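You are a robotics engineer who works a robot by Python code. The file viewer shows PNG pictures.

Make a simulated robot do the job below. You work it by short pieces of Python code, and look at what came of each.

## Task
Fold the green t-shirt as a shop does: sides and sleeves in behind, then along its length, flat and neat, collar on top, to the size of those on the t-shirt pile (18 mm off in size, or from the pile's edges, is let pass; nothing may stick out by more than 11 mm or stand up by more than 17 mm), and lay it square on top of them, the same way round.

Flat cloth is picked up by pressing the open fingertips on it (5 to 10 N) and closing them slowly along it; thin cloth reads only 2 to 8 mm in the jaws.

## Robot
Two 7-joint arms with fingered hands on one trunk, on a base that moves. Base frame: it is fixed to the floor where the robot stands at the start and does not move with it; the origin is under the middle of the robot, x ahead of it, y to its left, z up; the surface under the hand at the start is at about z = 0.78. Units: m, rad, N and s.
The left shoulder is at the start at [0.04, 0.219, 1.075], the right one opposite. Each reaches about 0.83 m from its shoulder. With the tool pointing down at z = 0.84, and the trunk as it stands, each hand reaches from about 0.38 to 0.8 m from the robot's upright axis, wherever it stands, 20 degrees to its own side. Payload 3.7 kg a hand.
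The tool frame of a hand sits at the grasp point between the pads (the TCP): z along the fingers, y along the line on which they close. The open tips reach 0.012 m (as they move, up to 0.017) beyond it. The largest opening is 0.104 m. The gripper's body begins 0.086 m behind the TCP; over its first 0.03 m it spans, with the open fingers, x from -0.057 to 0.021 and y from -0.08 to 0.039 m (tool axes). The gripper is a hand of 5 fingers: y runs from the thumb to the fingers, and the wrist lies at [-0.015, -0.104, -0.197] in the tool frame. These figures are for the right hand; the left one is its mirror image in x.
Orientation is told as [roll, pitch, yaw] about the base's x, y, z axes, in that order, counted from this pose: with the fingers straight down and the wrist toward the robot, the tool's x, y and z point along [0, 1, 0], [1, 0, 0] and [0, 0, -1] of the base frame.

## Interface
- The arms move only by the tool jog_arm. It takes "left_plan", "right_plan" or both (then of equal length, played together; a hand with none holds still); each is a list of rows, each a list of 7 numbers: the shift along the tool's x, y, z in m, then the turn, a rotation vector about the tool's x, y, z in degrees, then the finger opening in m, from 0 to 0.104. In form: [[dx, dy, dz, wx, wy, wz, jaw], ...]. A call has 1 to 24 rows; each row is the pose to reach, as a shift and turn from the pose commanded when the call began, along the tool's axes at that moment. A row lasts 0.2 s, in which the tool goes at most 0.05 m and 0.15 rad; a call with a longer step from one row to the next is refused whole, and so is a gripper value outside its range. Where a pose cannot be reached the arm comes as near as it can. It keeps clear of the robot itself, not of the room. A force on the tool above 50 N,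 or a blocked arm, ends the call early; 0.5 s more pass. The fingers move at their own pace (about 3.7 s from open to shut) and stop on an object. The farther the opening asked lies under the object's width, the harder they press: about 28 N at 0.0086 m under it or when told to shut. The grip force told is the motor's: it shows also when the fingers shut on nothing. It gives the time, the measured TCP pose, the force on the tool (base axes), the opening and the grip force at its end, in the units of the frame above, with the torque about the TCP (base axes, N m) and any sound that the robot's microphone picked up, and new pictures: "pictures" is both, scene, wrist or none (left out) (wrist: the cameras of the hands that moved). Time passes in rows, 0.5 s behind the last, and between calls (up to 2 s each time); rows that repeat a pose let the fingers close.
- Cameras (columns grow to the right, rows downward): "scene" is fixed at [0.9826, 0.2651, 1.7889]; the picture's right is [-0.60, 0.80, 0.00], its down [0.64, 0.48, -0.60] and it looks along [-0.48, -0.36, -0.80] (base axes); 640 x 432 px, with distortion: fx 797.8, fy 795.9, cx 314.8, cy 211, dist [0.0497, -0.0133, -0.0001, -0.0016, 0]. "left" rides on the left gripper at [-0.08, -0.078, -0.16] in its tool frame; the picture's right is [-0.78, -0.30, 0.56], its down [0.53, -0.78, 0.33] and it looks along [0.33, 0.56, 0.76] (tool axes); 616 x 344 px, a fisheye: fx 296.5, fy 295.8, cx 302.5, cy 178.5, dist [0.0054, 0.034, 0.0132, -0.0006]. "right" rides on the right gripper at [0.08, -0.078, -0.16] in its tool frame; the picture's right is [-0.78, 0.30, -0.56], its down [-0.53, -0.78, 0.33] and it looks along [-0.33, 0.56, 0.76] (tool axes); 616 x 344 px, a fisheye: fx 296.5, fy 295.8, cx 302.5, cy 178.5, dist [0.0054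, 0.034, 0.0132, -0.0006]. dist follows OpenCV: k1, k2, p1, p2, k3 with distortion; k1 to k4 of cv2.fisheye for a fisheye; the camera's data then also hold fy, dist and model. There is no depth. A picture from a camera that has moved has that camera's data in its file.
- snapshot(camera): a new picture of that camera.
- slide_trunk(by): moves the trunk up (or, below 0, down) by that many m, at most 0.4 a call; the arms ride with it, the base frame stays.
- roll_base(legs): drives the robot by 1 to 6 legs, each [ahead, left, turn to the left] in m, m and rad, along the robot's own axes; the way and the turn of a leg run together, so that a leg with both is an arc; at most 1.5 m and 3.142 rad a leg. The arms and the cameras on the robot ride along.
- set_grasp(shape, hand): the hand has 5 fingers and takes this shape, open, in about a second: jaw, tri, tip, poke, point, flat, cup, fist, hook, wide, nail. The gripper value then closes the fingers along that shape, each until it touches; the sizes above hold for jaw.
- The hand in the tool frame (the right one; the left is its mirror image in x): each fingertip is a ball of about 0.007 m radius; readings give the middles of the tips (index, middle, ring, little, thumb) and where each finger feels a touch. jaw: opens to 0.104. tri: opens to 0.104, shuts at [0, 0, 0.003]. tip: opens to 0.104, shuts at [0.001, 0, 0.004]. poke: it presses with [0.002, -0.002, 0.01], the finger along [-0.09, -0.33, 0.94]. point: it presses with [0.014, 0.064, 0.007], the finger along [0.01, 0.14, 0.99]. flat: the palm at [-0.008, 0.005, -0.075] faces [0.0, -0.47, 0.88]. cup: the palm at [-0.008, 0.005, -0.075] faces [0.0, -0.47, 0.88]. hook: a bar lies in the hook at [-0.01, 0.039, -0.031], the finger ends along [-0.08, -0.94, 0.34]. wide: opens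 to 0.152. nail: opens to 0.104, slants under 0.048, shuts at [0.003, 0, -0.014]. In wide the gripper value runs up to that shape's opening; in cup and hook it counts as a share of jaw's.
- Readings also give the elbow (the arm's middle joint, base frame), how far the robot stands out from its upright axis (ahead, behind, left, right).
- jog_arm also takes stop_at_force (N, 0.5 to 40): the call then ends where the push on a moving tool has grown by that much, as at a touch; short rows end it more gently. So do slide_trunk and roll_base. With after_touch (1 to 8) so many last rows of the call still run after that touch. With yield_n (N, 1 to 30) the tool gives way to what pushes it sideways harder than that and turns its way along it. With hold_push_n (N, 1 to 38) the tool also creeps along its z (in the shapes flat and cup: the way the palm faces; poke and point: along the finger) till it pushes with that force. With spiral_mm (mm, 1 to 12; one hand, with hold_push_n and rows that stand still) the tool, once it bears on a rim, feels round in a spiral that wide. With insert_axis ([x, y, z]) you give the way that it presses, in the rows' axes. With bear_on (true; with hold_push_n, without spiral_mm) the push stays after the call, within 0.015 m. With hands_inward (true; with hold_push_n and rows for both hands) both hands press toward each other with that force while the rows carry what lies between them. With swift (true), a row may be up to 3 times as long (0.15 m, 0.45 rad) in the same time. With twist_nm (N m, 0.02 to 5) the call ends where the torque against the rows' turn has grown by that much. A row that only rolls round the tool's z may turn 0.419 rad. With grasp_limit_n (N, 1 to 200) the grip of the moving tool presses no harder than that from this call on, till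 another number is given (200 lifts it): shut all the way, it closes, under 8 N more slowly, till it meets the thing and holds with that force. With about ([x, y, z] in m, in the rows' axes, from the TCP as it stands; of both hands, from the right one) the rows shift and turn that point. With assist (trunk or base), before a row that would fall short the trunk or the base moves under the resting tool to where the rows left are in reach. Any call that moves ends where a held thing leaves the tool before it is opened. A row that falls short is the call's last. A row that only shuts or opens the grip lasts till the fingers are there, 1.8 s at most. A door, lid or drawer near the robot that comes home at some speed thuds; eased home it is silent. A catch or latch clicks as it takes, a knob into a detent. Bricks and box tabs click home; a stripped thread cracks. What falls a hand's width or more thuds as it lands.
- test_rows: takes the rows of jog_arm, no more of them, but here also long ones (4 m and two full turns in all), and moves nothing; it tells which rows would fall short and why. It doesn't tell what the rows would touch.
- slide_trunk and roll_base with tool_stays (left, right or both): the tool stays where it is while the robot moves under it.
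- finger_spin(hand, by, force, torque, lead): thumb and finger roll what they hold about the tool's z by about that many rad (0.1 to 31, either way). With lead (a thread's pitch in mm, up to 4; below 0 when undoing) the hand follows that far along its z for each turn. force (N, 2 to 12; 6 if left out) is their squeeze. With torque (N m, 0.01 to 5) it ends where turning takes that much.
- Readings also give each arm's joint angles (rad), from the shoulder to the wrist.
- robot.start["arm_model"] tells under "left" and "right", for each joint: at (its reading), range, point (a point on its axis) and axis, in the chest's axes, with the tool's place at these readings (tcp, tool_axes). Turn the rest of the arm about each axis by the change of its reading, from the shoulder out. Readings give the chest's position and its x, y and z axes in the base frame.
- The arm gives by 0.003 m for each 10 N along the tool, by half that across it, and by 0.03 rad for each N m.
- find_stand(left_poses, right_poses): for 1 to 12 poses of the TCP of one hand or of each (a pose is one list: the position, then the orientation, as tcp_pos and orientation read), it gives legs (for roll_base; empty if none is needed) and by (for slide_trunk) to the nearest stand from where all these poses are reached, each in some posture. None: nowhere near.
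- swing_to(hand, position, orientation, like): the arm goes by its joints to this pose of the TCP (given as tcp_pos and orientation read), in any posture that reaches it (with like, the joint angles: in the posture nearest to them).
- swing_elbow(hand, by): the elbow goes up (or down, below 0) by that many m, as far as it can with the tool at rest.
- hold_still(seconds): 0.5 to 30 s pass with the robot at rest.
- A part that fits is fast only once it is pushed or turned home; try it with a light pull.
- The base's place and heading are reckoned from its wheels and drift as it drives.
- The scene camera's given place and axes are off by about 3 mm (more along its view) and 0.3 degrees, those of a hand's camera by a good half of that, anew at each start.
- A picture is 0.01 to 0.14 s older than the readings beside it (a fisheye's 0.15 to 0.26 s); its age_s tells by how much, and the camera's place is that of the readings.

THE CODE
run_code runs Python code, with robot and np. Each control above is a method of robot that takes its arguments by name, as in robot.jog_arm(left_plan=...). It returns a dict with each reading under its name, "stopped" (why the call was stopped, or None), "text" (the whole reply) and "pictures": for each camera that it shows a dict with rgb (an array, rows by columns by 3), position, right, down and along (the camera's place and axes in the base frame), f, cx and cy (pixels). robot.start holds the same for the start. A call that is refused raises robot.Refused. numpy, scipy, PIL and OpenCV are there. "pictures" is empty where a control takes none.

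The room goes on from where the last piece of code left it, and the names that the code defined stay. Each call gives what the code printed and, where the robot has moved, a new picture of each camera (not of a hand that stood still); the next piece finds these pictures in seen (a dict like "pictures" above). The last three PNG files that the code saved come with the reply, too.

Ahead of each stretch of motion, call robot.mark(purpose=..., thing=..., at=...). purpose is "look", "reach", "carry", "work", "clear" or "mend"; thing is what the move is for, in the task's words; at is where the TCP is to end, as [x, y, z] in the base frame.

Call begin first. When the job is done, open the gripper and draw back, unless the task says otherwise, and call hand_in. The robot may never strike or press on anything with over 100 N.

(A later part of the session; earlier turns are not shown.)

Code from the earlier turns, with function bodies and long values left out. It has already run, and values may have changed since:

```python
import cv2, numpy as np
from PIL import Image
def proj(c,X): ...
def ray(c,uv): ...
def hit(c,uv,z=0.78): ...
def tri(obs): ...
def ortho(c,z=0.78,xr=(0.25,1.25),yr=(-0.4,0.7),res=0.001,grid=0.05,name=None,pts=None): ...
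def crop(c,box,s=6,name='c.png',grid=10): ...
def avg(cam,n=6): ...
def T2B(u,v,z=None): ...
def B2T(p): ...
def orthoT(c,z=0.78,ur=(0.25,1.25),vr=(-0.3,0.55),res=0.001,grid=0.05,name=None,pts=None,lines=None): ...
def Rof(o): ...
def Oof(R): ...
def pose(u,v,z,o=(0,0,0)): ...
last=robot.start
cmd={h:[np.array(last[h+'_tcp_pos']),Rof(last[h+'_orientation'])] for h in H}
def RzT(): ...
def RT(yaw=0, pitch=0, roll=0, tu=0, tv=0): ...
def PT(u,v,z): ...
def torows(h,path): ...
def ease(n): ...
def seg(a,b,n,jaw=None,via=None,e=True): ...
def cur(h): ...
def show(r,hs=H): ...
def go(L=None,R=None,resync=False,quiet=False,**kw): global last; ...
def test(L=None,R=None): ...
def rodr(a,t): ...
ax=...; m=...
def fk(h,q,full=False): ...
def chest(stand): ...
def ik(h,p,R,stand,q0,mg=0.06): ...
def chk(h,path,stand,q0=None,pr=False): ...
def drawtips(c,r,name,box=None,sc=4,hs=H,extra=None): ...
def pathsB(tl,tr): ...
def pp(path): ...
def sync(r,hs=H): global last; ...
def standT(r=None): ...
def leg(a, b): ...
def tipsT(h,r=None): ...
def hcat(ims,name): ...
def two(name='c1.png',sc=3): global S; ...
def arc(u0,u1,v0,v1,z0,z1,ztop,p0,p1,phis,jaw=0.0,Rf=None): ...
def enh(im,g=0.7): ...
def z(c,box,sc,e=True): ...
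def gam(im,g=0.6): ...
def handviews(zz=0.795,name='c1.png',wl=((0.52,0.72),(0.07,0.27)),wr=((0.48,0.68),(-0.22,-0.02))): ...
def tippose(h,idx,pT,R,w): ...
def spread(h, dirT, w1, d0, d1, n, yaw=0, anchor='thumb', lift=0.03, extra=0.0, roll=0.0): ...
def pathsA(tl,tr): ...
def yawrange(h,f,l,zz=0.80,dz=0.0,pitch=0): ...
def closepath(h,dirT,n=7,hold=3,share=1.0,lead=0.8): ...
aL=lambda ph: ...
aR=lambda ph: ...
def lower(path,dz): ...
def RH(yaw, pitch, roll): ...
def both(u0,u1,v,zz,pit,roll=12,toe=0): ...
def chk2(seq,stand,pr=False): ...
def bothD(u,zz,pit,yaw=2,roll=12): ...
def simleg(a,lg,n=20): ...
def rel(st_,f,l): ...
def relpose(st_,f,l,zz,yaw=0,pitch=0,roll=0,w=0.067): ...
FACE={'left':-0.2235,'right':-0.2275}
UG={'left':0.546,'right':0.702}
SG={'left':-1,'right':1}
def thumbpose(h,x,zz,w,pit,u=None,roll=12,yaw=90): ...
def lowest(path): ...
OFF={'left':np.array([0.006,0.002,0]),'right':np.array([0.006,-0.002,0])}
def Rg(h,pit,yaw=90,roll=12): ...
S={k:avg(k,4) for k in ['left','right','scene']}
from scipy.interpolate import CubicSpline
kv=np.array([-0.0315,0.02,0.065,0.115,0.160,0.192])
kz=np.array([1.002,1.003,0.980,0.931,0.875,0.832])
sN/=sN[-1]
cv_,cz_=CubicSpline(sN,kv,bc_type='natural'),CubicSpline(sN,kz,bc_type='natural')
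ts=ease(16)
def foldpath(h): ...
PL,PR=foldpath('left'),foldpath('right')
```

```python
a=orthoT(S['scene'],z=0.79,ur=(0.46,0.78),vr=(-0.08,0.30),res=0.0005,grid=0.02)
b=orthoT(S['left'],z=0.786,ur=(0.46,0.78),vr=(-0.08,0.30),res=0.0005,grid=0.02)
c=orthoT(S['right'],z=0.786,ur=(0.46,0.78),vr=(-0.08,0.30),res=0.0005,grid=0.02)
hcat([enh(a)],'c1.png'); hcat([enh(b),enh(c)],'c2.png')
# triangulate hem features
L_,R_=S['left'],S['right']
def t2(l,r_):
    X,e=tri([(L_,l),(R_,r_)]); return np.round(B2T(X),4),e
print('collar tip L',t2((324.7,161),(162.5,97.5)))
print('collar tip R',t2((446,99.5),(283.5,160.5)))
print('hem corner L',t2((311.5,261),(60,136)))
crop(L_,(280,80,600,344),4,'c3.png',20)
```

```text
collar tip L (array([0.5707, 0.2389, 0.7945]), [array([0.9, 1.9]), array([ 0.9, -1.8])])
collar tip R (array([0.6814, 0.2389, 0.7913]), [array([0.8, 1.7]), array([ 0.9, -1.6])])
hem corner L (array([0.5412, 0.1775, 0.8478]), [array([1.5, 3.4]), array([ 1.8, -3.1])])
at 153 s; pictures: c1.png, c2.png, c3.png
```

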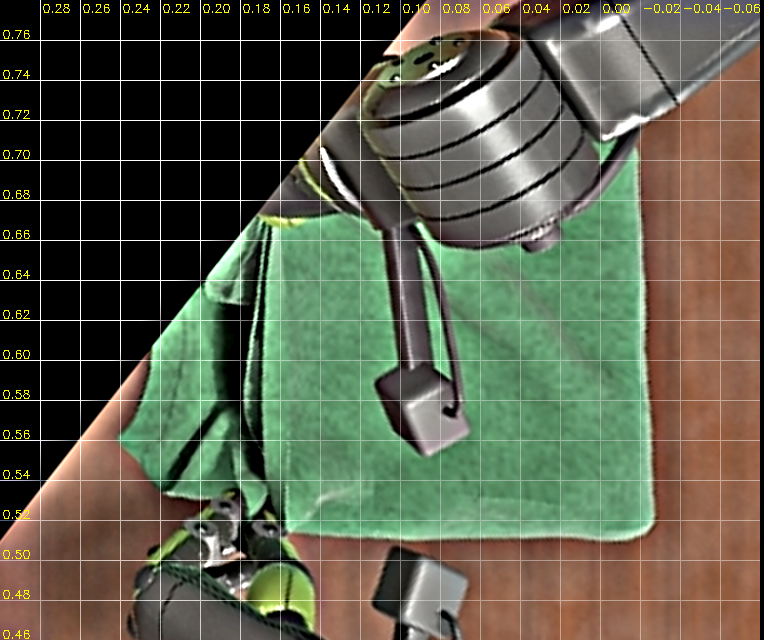

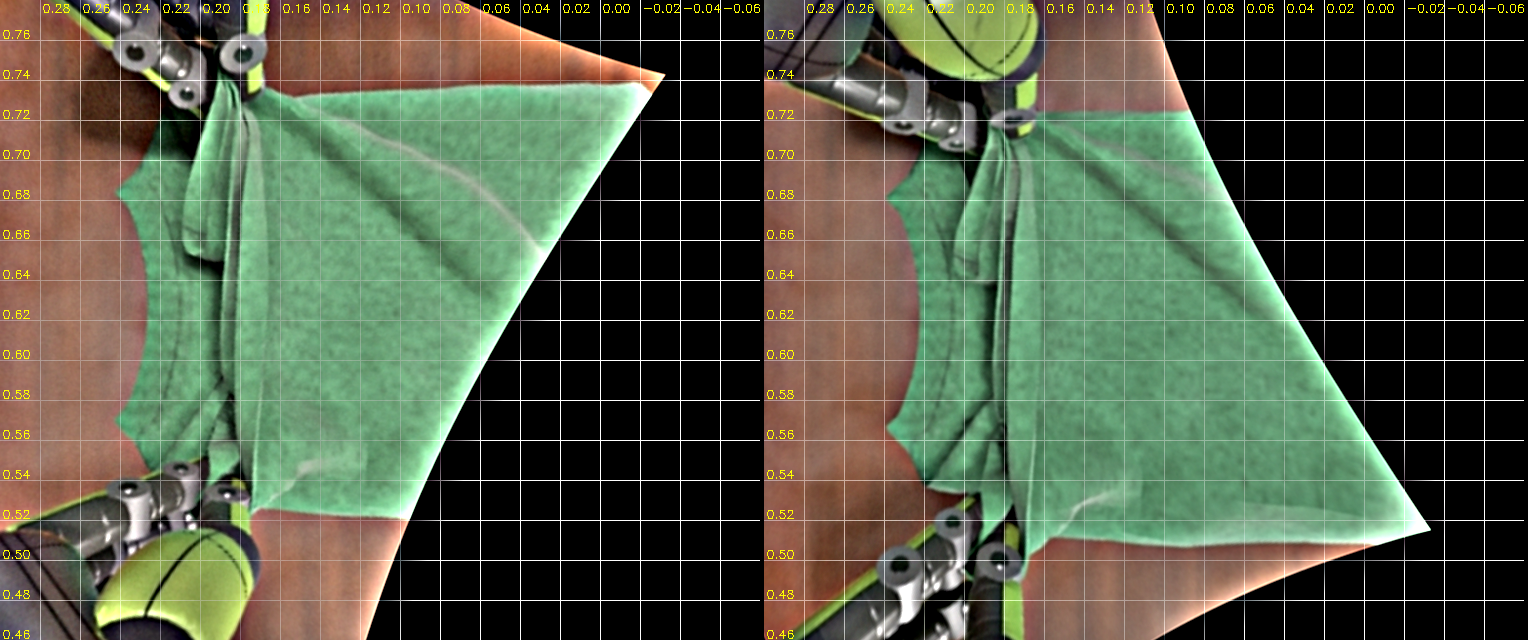

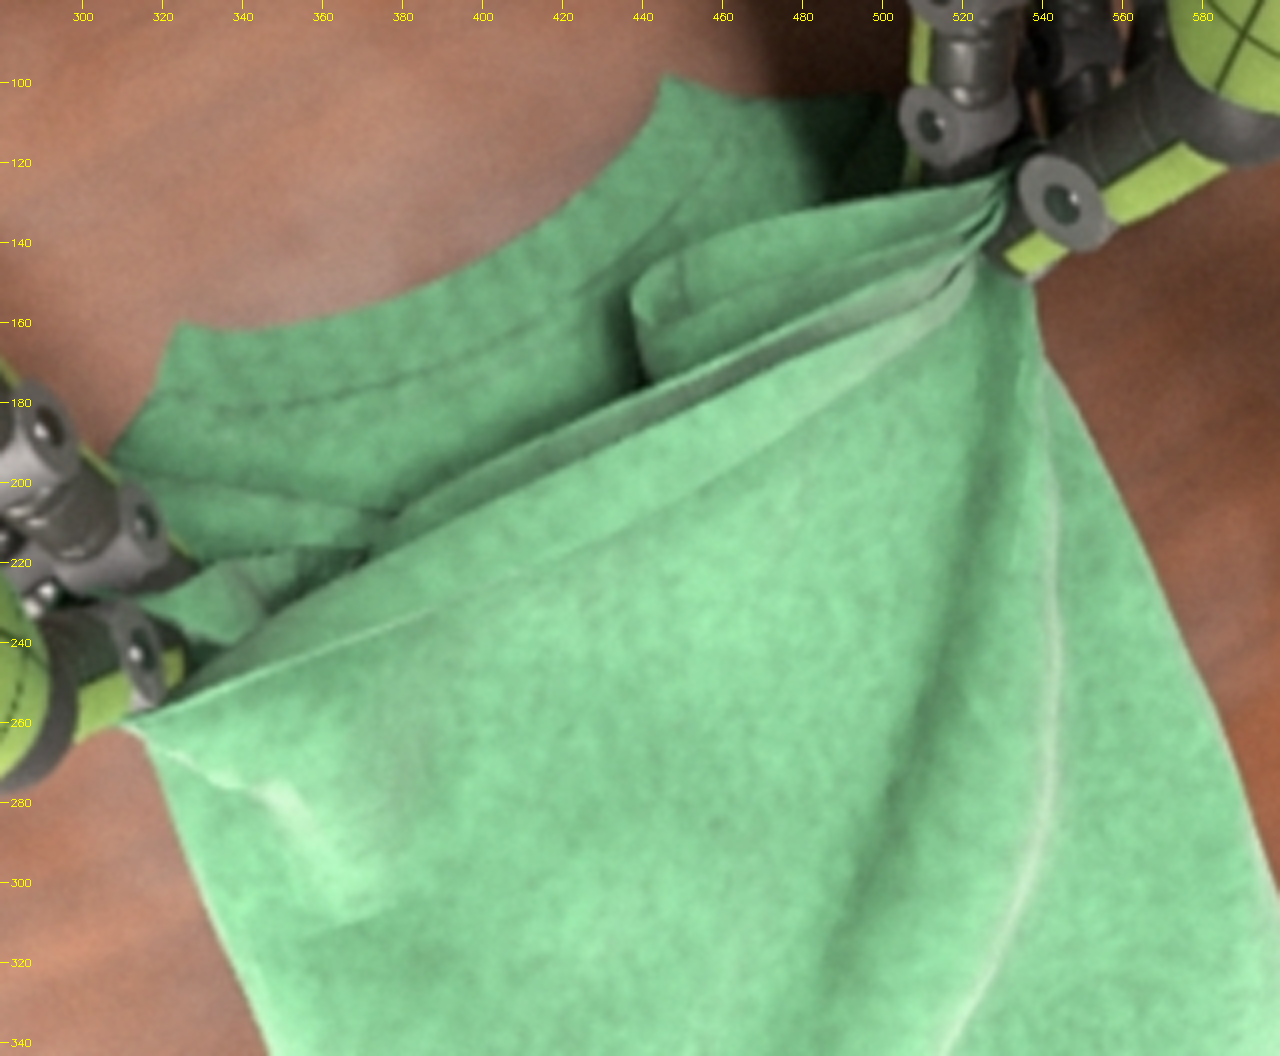

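```python
def endp(h):
    u1={'left':0.5455,'right':0.7045}[h]; v1={'left':0.217,'right':0.209}[h]
    a=cur(h); b=(PT(u1,v1,0.816),Rg(h,30),0.0)
    via=PT(u1,v1-0.002,0.834)
    return seg(a,b,7,via=via)
PL,PR=endp('left'),endp('right')
robot.mark(purpose="work",thing="green t-shirt: lay the hem on the shoulder line",at=[float(x) for x in PL[-1][0]])
r=go(PL,PR)
two('c1.png')
a=orthoT(S['scene'],z=0.795,ur=(0.46,0.78),vr=(-0.08,0.30),res=0.0005,grid=0.02)
b=orthoT(S['left'],z=0.79,ur=(0.46,0.78),vr=(0.05,0.30),res=0.0005,grid=0.02)
c=orthoT(S['right'],z=0.79,ur=(0.46,0.78),vr=(0.05,0.30),res=0.0005,grid=0.02)
hcat([enh(a),enh(b),enh(c)],'c2.png')
```

```text
t 155.4 stopped None
left T [0.5442 0.2162 0.8147] cmdT [0.5455 0.217  0.816 ] rpyT [-12.1  28.   90.1] F [-1.3, 0.1, -0.5] w 0.0 gf 18.2
   tipsT [[0.5518, 0.217, 0.8115], [0.5346, 0.2147, 0.8072], [0.5173, 0.2139, 0.8095], [0.5434, 0.2103, 0.815]] q [1.531, 0.0, -1.408, 0.298, -1.62, 1.388, -2.738]
right T [0.706  0.21   0.8153] cmdT [0.7045 0.209  0.816 ] rpyT [11.9 28.8 89.7] F [0.6, -0.3, -0.6] w 0.0 gf 17.8
   tipsT [[0.7, 0.2107, 0.8117], [0.7176, 0.2094, 0.8089], [0.7324, 0.2071, 0.8102], [0.7069, 0.1998, 0.816]] q [1.494, 0.051, -1.25, 0.403, -1.78, 1.438, -2.7]
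at 159 s; pictures: scene, right, left, c1.png, c2.png
```

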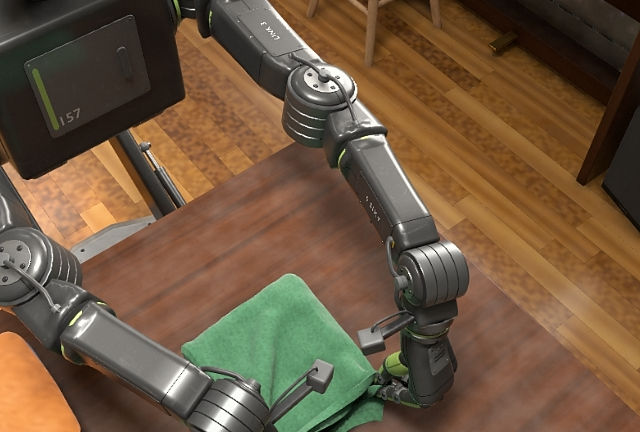

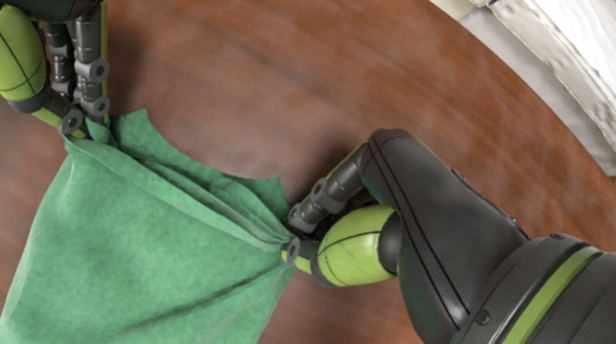

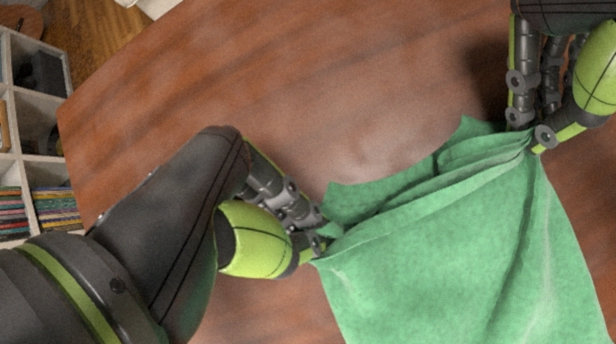

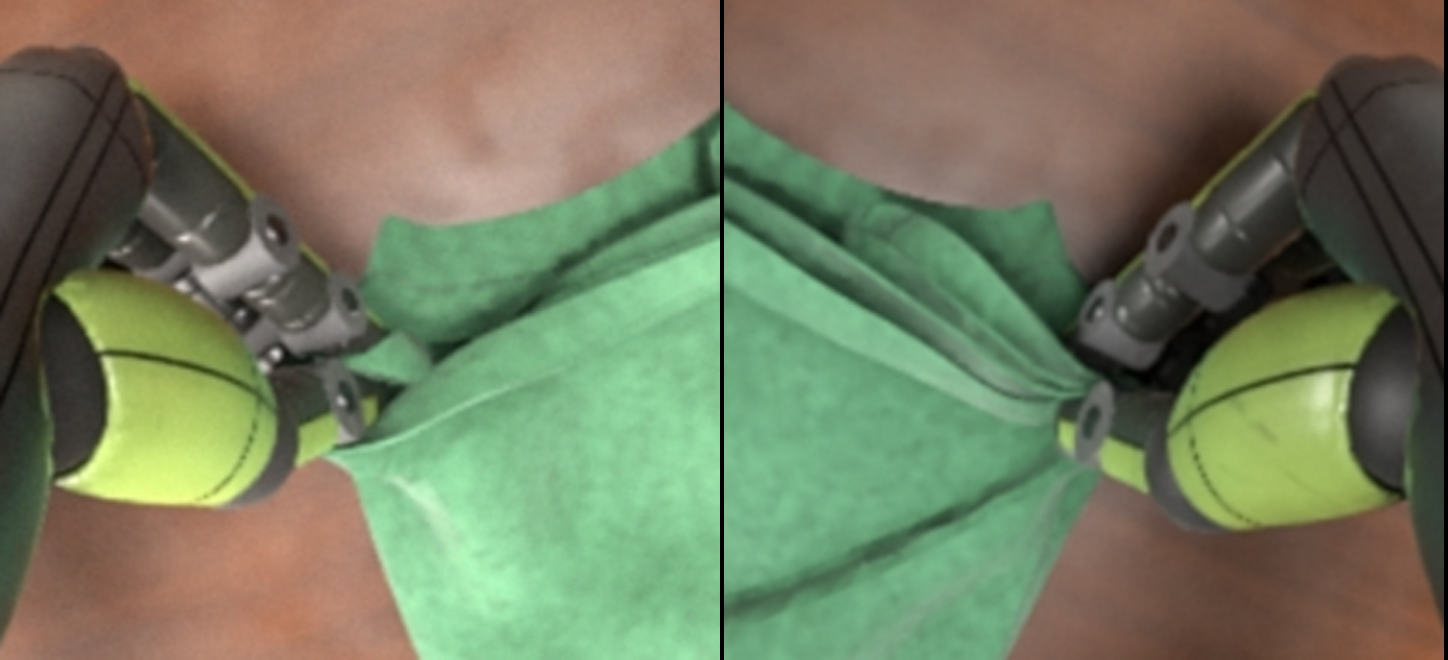

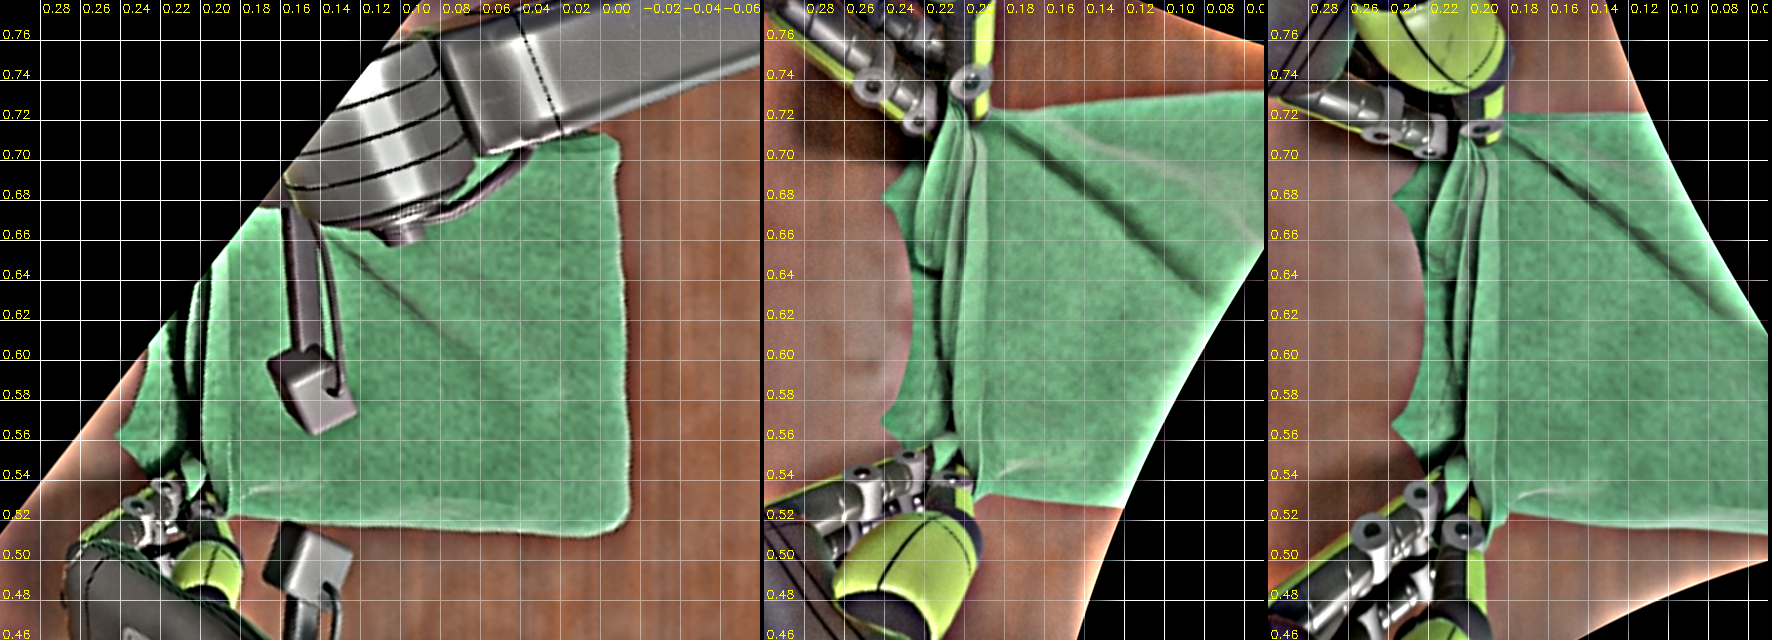

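```python
def thumb_of(p,R,w): return p+R@np.array([0,-(w/2+0.0075),0.003])
def from_thumb(t,R,w): return t-R@np.array([0,-(w/2+0.0075),0.003])
def relpath(h):
    p,R,w=cur(h); t0=B2T(thumb_of(p,R,0))
    dv=[0.000,0.001,0.003,0.007,0.013,0.020,0.028,0.036,0.043,0.046,0.044,0.038,0.030]
    dz=[0.000,0.000,0.000,0.000,0.000,0.001,0.002,0.006,0.014,0.028,0.046,0.064,0.078]
    pit=[29,27,25,23,21,18,15,12,10,8,6,4,3]
    out=[]
    for i,(a,b,c) in enumerate(zip(dv,dz,pit)):
        wa=min(0.07,0.0056*(i+0.6)); wc=min(0.07,max(0.014,0.0056*(i+1)))
        Rn=Rg(h,c); out.append((from_thumb(PT(t0[0],t0[1]+a,t0[2]+b),Rn,wa),Rn,wc))
    return out
PL,PR=relpath('left'),relpath('right')
print(lowest(PL)); test(PL,PR)
```

```text
[[0.229 0.805 0.204 0.82 ]
 [0.233 0.804 0.208 0.818]
 [0.239 0.803 0.211 0.818]
 [0.249 0.802 0.215 0.818]
 [0.261 0.801 0.221 0.818]
 [0.274 0.803 0.228 0.819]
 [0.288 0.805 0.236 0.819]
 [0.302 0.81  0.244 0.823]
 [0.315 0.819 0.251 0.831]
 [0.324 0.835 0.254 0.845]
 [0.328 0.854 0.252 0.863]
 [0.328 0.875 0.246 0.881]
 [0.324 0.89  0.239 0.895]]
every row is in reach
left fingertips at the last pose, as now bent (base frame): [[0.607, 0.135, 0.89], [0.591, 0.139, 0.885], [0.574, 0.141, 0.887], [0.557, 0.148, 0.897], [0.598, 0.129, 0.89]]
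right fingertips at the last pose, as now bent (base frame): [[0.748, 0.09, 0.89], [0.764, 0.086, 0.887], [0.779, 0.079, 0.888], [0.797, 0.077, 0.896], [0.752, 0.077, 0.889]]
at 162 s; pictures: scene
```

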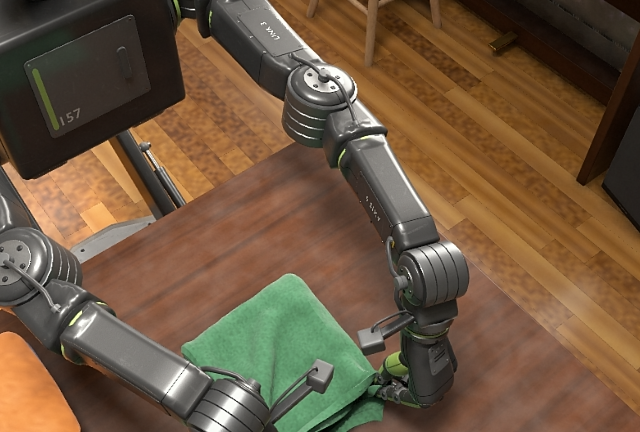

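```python
def relpath(h):
    p,R,w=cur(h); t0=B2T(thumb_of(p,R,0))
    dv=[0.000,0.001,0.003,0.007,0.013,0.020,0.028,0.036,0.042,0.045]
    dz=[-0.001,-0.003,-0.005,-0.006,-0.006,-0.006,-0.005,-0.002,0.005,0.014]
    pit=[27,24,20,17,14,11,9,7,6,5]
    out=[]
    for i,(a,b,c) in enumerate(zip(dv,dz,pit)):
        wa=min(0.07,0.0056*(i+0.6)); wc=min(0.07,max(0.014,0.0056*(i+1)))
        Rn=Rg(h,c); out.append((from_thumb(PT(t0[0],t0[1]+a,t0[2]+b),Rn,wa),Rn,wc))
    return out
PL,PR=relpath('left'),relpath('right')
print(lowest(PL))
robot.mark(purpose="clear",thing="green t-shirt hem",at=[float(x) for x in PL[-1][0]])
r=go(PL,PR)
two('c1.png')
a=orthoT(S['scene'],z=0.795,ur=(0.46,0.78),vr=(-0.08,0.30),res=0.0005,grid=0.02)
b=orthoT(S['left'],z=0.795,ur=(0.46,0.78),vr=(0.05,0.30),res=0.0005,grid=0.02)
c=orthoT(S['right'],z=0.795,ur=(0.46,0.78),vr=(0.05,0.30),res=0.0005,grid=0.02)
hcat([enh(a),enh(b),enh(c)],'c2.png')
```

```text
[[0.23  0.805 0.204 0.819]
 [0.234 0.803 0.208 0.815]
 [0.241 0.801 0.211 0.813]
 [0.25  0.8   0.215 0.812]
 [0.262 0.8   0.221 0.811]
 [0.275 0.801 0.228 0.811]
 [0.289 0.803 0.236 0.812]
 [0.303 0.807 0.244 0.815]
 [0.315 0.815 0.25  0.822]
 [0.324 0.824 0.253 0.831]]
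t 166.2 stopped None
left T [0.5442 0.2915 0.8273] cmdT [0.5455 0.2885 0.8311] rpyT [-11.9   4.4  90.1] F [0.3, 0.2, 0.2] w 0.0542 gf 0.1
   tipsT [[0.5503, 0.3254, 0.822], [0.5342, 0.3262, 0.8186], [0.5171, 0.3256, 0.8183], [0.5446, 0.2559, 0.8269]] q [1.508, 0.117, -1.442, 0.55, -1.791, 1.004, -2.608]
right T [0.7064 0.284  0.8278] cmdT [0.7045 0.2805 0.8311] rpyT [11.8  4.8 89.9] F [1.0, 0.2, -0.1] w 0.0542 gf 0.2
   tipsT [[0.6997, 0.3175, 0.8222], [0.7167, 0.3177, 0.8186], [0.7339, 0.3182, 0.819], [0.7061, 0.2481, 0.8283]] q [1.457, 0.157, -1.278, 0.635, -1.95, 1.07, -2.592]
at 166 s; pictures: scene, right, left, c1.png, c2.png
```

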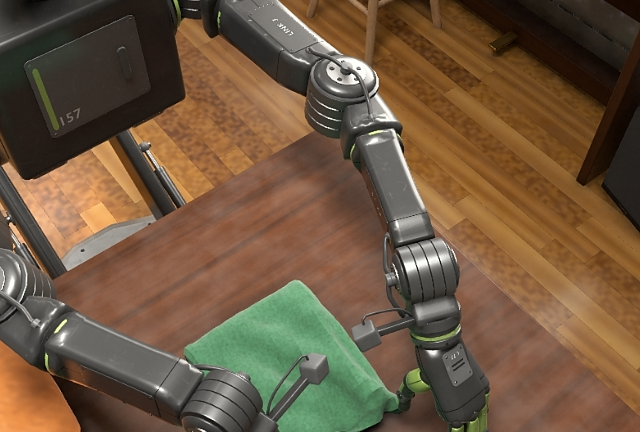

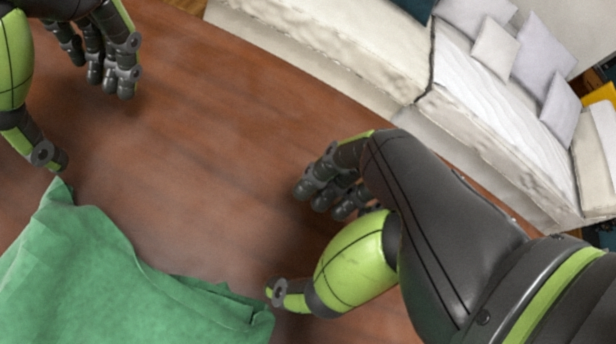

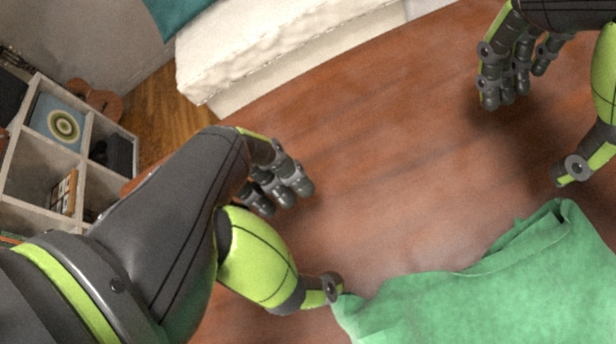

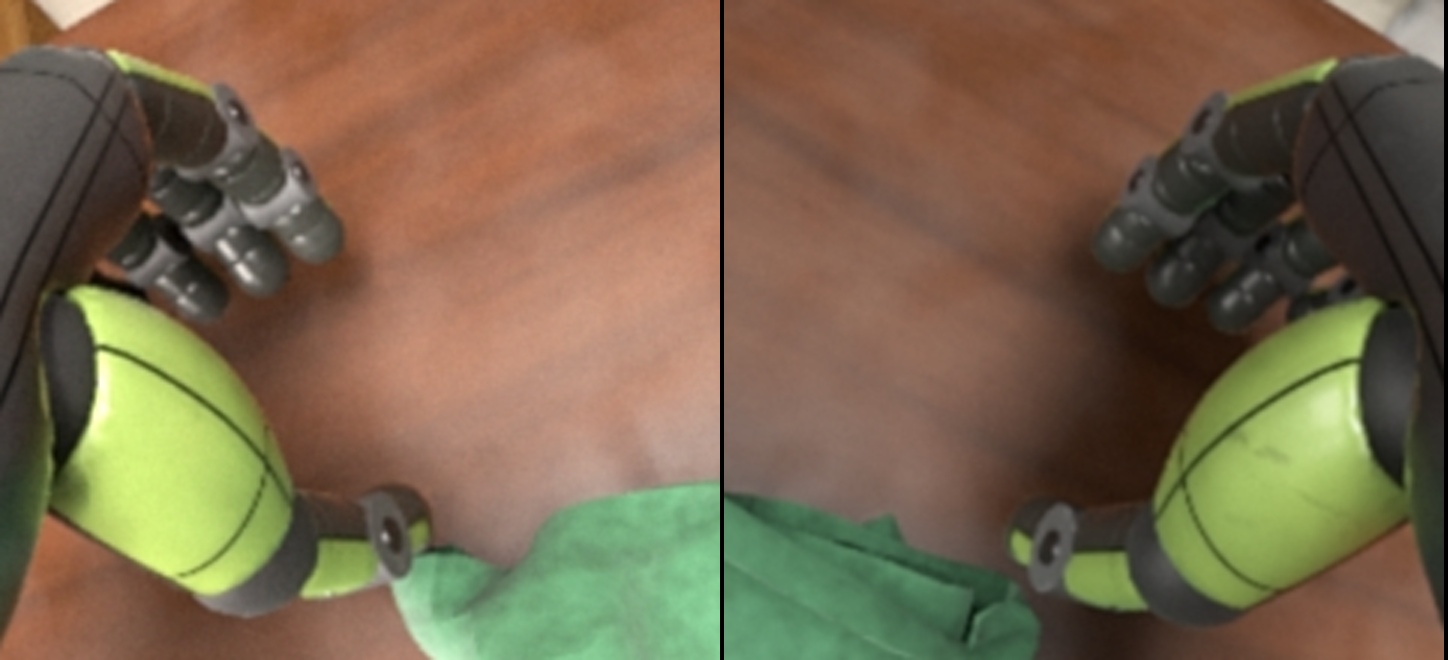

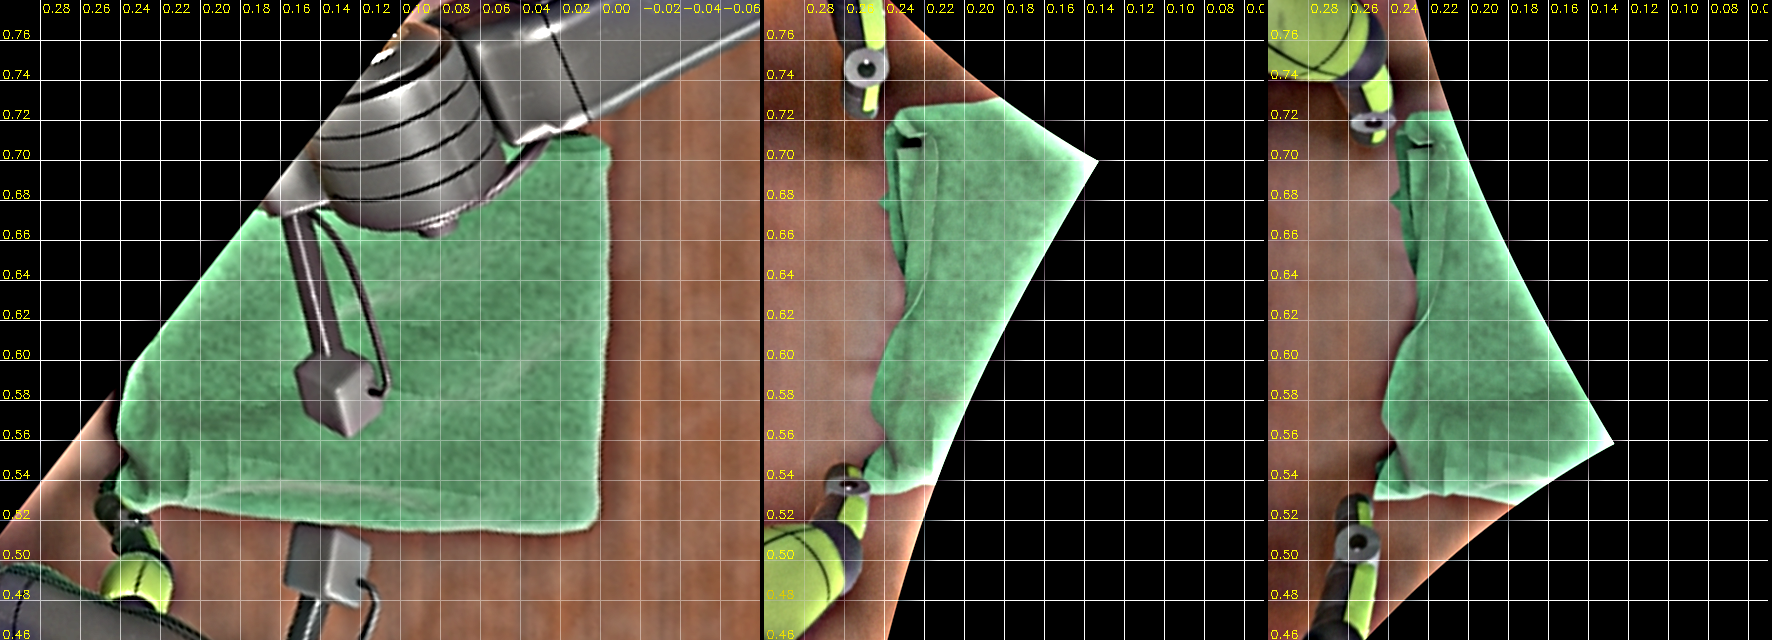

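```python
S={k:avg(k,6) for k in ['left','right','scene']}
crop(S['right'],(0,120,180,300),6,'c1.png',20)
crop(S['left'],(290,240,470,344),7,'c2.png',20)
crop(S['scene'],(330,350,450,432),9,'c3.png',10)
L_,R_=S['left'],S['right']
print(tipsT('left'))
```

```text
[[0.55034424 0.3254496  0.82199697]
 [0.53417759 0.32615556 0.81862039]
 [0.51708012 0.32559242 0.81832163]
 [0.49987675 0.32882585 0.82693492]
 [0.54456319 0.25590939 0.82692425]]
at 166 s; pictures: c1.png, c2.png, c3.png
```

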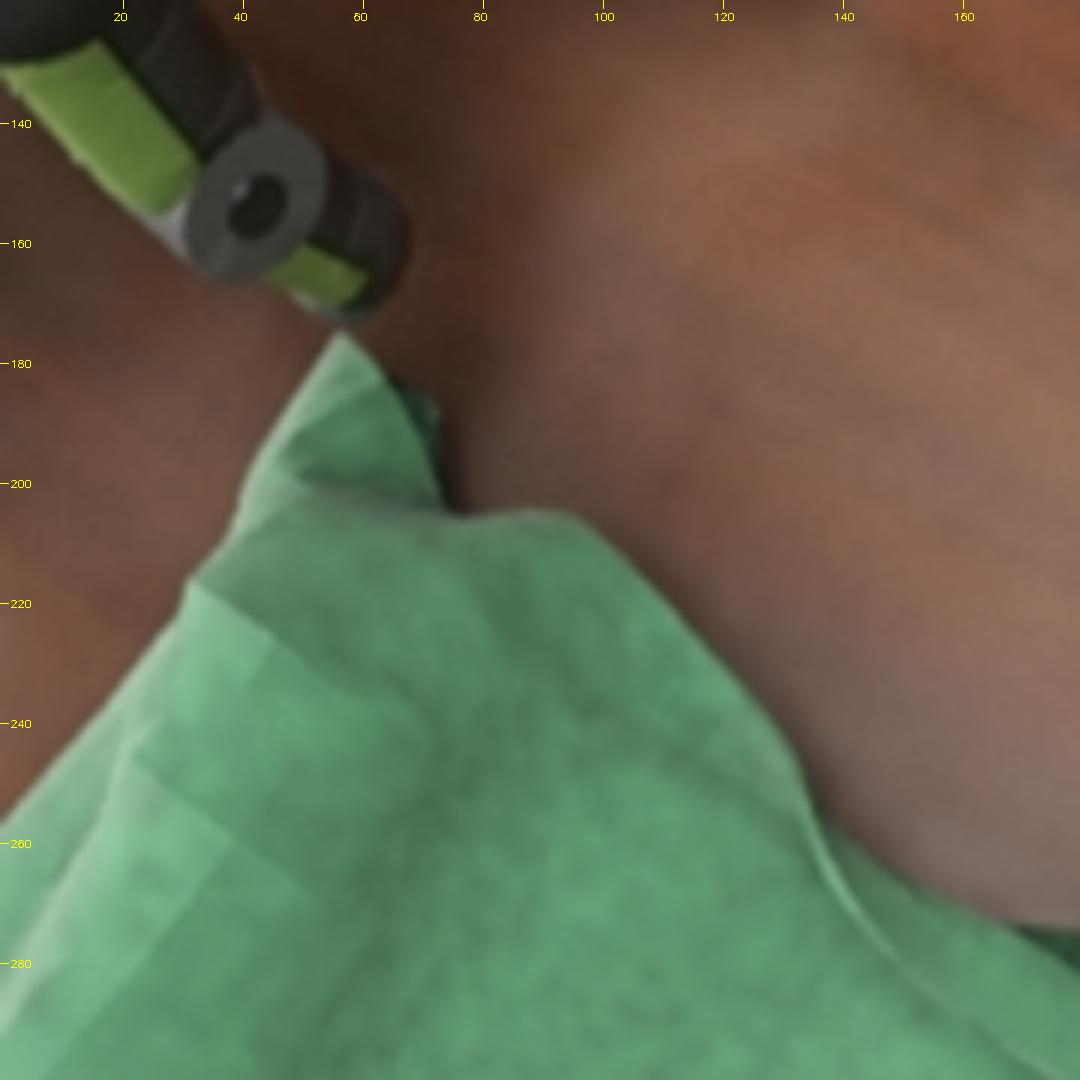

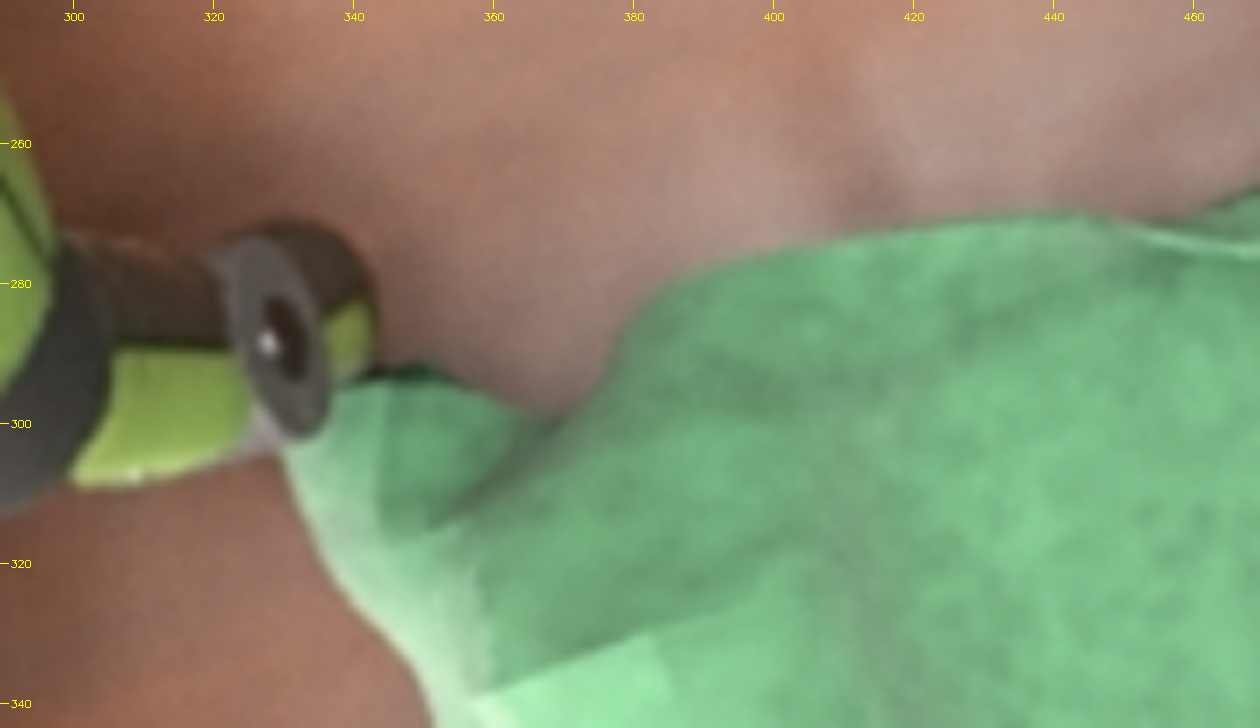

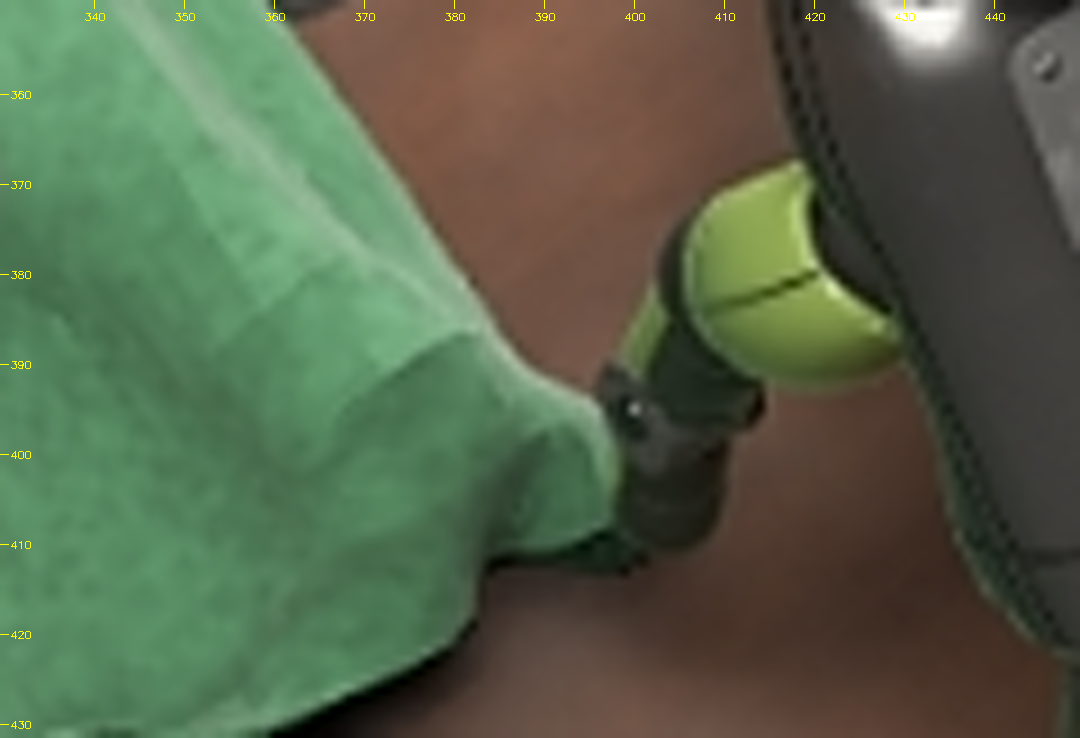

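```python
def upback(h):
    a=cur(h); u={'left':0.535,'right':0.715}[h]
    b=(PT(u,0.15,0.925),Rg(h,3),0.056)
    return seg(a,b,9,via=PT((u+B2T(a[0])[0])/2,0.29,0.925))
PL,PR=upback('left'),upback('right')
print(lowest(PL))
robot.mark(purpose="clear",thing="green t-shirt",at=[float(x) for x in PL[-1][0]])
r=go(PL,PR)
S={k:avg(k,5) for k in ['left','right','scene']}
a=orthoT(S['scene'],z=0.795,ur=(0.46,0.78),vr=(-0.04,0.30),res=0.0005,grid=0.02)
b=orthoT(S['left'],z=0.795,ur=(0.46,0.78),vr=(0.03,0.30),res=0.0005,grid=0.02)
c=orthoT(S['right'],z=0.795,ur=(0.46,0.78),vr=(0.03,0.30),res=0.0005,grid=0.02)
hcat([enh(a),enh(b),enh(c)],'c2.png')
```

```text
[[0.323 0.837 0.252 0.844]
 [0.32  0.854 0.249 0.861]
 [0.312 0.872 0.241 0.878]
 [0.299 0.888 0.228 0.894]
 [0.28  0.901 0.209 0.907]
 [0.256 0.911 0.185 0.916]
 [0.23  0.916 0.159 0.921]
 [0.205 0.919 0.134 0.924]
 [0.185 0.919 0.114 0.924]]
t 169.1 stopped None
left T [0.5345 0.1528 0.9223] cmdT [0.535 0.15  0.925] rpyT [-12.    2.8  90. ] F [0.0, 0.2, -0.1] w 0.0542 gf 0.1
   tipsT [[0.5407, 0.1868, 0.918], [0.5245, 0.1876, 0.9146], [0.5074, 0.1871, 0.9143], [0.5348, 0.1172, 0.9209]] q [1.667, 0.572, -1.468, 1.557, -1.894, 1.26, -2.033]
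right T [0.7158 0.1533 0.9225] cmdT [0.715 0.15  0.925] rpyT [11.6  2.9 89.8] F [0.3, 0.3, -0.3] w 0.0542 gf 0.0
   tipsT [[0.7092, 0.187, 0.918], [0.7262, 0.1873, 0.9145], [0.7434, 0.1878, 0.9149], [0.7155, 0.1174, 0.9218]] q [1.52, 0.555, -1.25, 1.553, -2.004, 1.389, -2.108]
at 169 s; pictures: scene, right, left, c2.png
```

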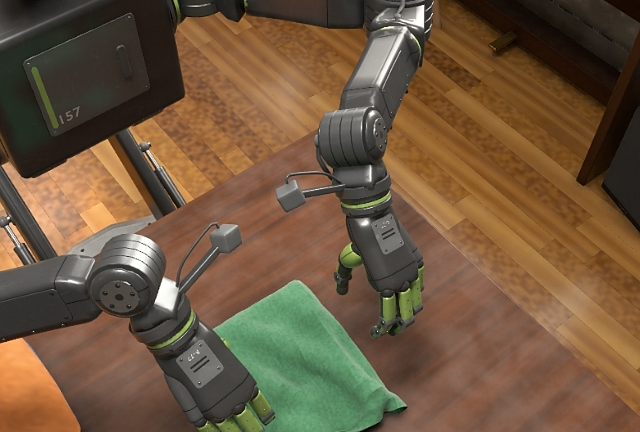

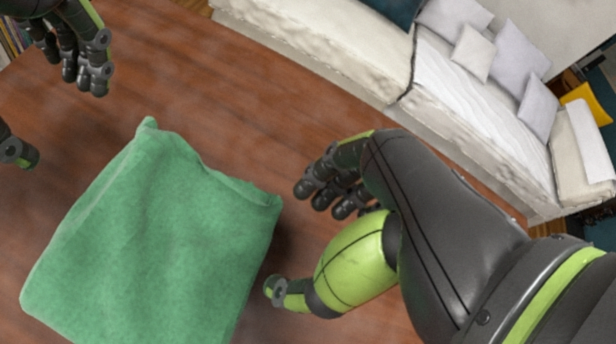

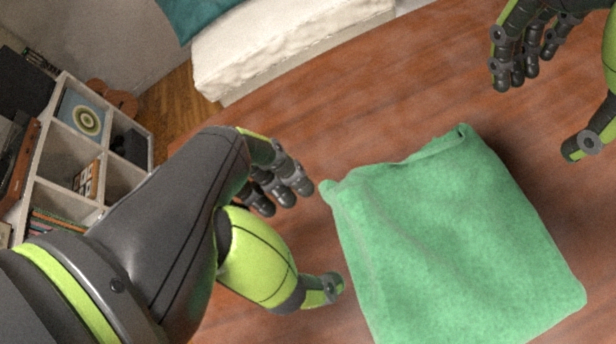

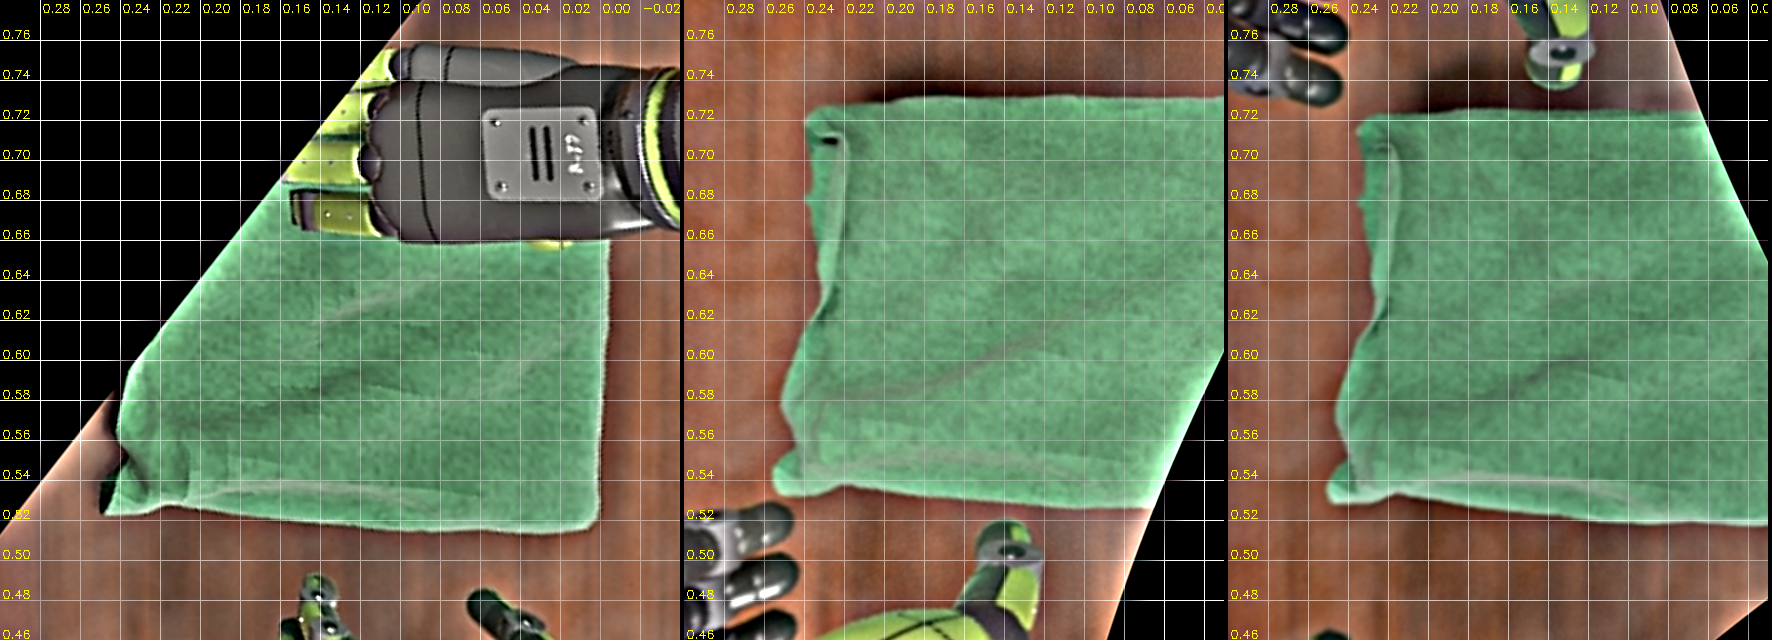

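```python
def sweep(cA,cB,ur,vr,zs,res=0.001,win=7,shiftB=(0,0)):
    us=np.arange(ur[1],ur[0],-res); vs=np.arange(vr[1],vr[0],-res); V,U=np.meshgrid(vs,us)
    gA=cA['rgb'].astype(np.float32).mean(2); gB=cB['rgb'].astype(np.float32).mean(2)
    sc=[]
    for z in zs:
        ims=[]
        for c,g,sh in ((cA,gA,(0,0)),(cB,gB,shiftB)):
            uv=proj(c,T2B(U+sh[0],V+sh[1],z)).astype(np.float32)
            im=cv2.remap(g,uv[...,0],uv[...,1],cv2.INTER_CUBIC)
            im=cv2.GaussianBlur(im,(0,0),0.8)-cv2.GaussianBlur(im,(0,0),5); ims.append(im)
        a,b=ims; f=lambda x:cv2.GaussianBlur(x,(0,0),win)
        sc.append(f(a*b)/np.sqrt(f(a*a)*f(b*b)+1e-6))
    sc=np.array(sc); return zs[sc.argmax(0)],sc.max(0),us,vs
zs=np.arange(0.775,0.835,0.001)
best=None
for dv in np.arange(-0.008,0.001,0.001):
    Z,Q,us,vs=sweep(S['left'],S['right'],(0.54,0.72),(0.07,0.22),zs[::2],shiftB=(0,dv))
    print(round(dv,3),Q.mean().round(3),np.median(Z))
```

```text
-0.008 0.408 0.8210000000000001
-0.007 0.512 0.8230000000000001
-0.006 0.653 0.8210000000000001
-0.005 0.746 0.8210000000000001
-0.004 0.732 0.8210000000000001
-0.003 0.625 0.8230000000000001
-0.002 0.498 0.8250000000000001
-0.001 0.406 0.8250000000000001
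0.0 0.365 0.8230000000000001
at 169 s; pictures: none, as the robot has not moved
```

```python
import matplotlib
matplotlib.use('Agg')
import matplotlib.pyplot as plt
zs=np.arange(0.77,0.85,0.001)
Z,Q,us,vs=sweep(S['left'],S['right'],(0.48,0.77),(0.0,0.36),zs,win=6,shiftB=(0,-0.0045))
fig,ax=plt.subplots(1,2,figsize=(16,7))
m=ax[0].imshow(np.where(Q>0.5,Z,np.nan),extent=[vs[0],vs[-1],us[-1],us[0]],cmap='turbo',vmin=0.785,vmax=0.84); plt.colorbar(m,ax=ax[0])
ax[1].imshow(Q,extent=[vs[0],vs[-1],us[-1],us[0]]); plt.tight_layout(); plt.savefig('c1.png',dpi=90); plt.close()
print(B2T(S['left']['position']),B2T(S['right']['position']))
crop(S['left'],(300,110,600,344),5,'c2.png',20); crop(S['right'],(10,100,300,344),5,'c3.png',20)
```

```text
Traceback (most recent call last):
  File "code77", line 1, in <module>
    import matplotlib
ModuleNotFoundError: No module named 'matplotlib'
at 169 s; pictures: none, as the robot has not moved
```

```python
def zmap(Z,Q,us,vs,z0,z1,name=None,sc=3,qmin=0.5,step=20):
    im=cv2.applyColorMap(np.clip((Z-z0)/(z1-z0)*255,0,255).astype(np.uint8),cv2.COLORMAP_TURBO)[...,::-1].copy()
    im[Q<qmin]=0; im=np.ascontiguousarray(cv2.resize(im,None,fx=sc,fy=sc,interpolation=cv2.INTER_NEAREST))
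    for i in range(step//2,len(us),step):
        cv2.putText(im,f'{us[i]:.2f}',(0,i*sc),0,0.4,(255,255,255),1)
        for j in range(step//2+step,len(vs),step):
            if Q[i,j]>=qmin: cv2.putText(im,f'{(Z[i,j]-0.78)*1000:.0f}',(j*sc-8,i*sc+4),0,0.45,(0,0,0),1)
    for j in range(step//2,len(vs),step): cv2.putText(im,f'{vs[j]:.2f}',(j*sc-12,12),0,0.4,(255,255,255),1)
    if name: Image.fromarray(im).save(name)
    return im
zs=np.arange(0.77,0.85,0.001)
Z,Q,us,vs=sweep(S['left'],S['right'],(0.48,0.77),(0.0,0.36),zs,win=6,shiftB=(0,-0.0045))
zmap(Z,Q,us,vs,0.785,0.84,'c1.png')
print(B2T(S['left']['position']),B2T(S['right']['position']))
crop(S['left'],(300,110,600,344),5,'c2.png',20); crop(S['right'],(10,100,300,344),5,'c3.png',20)
```

```text
[0.58075372 0.08467803 1.099     ] [0.66975662 0.08424918 1.0999    ]
at 169 s; pictures: c1.png, c2.png, c3.png
```

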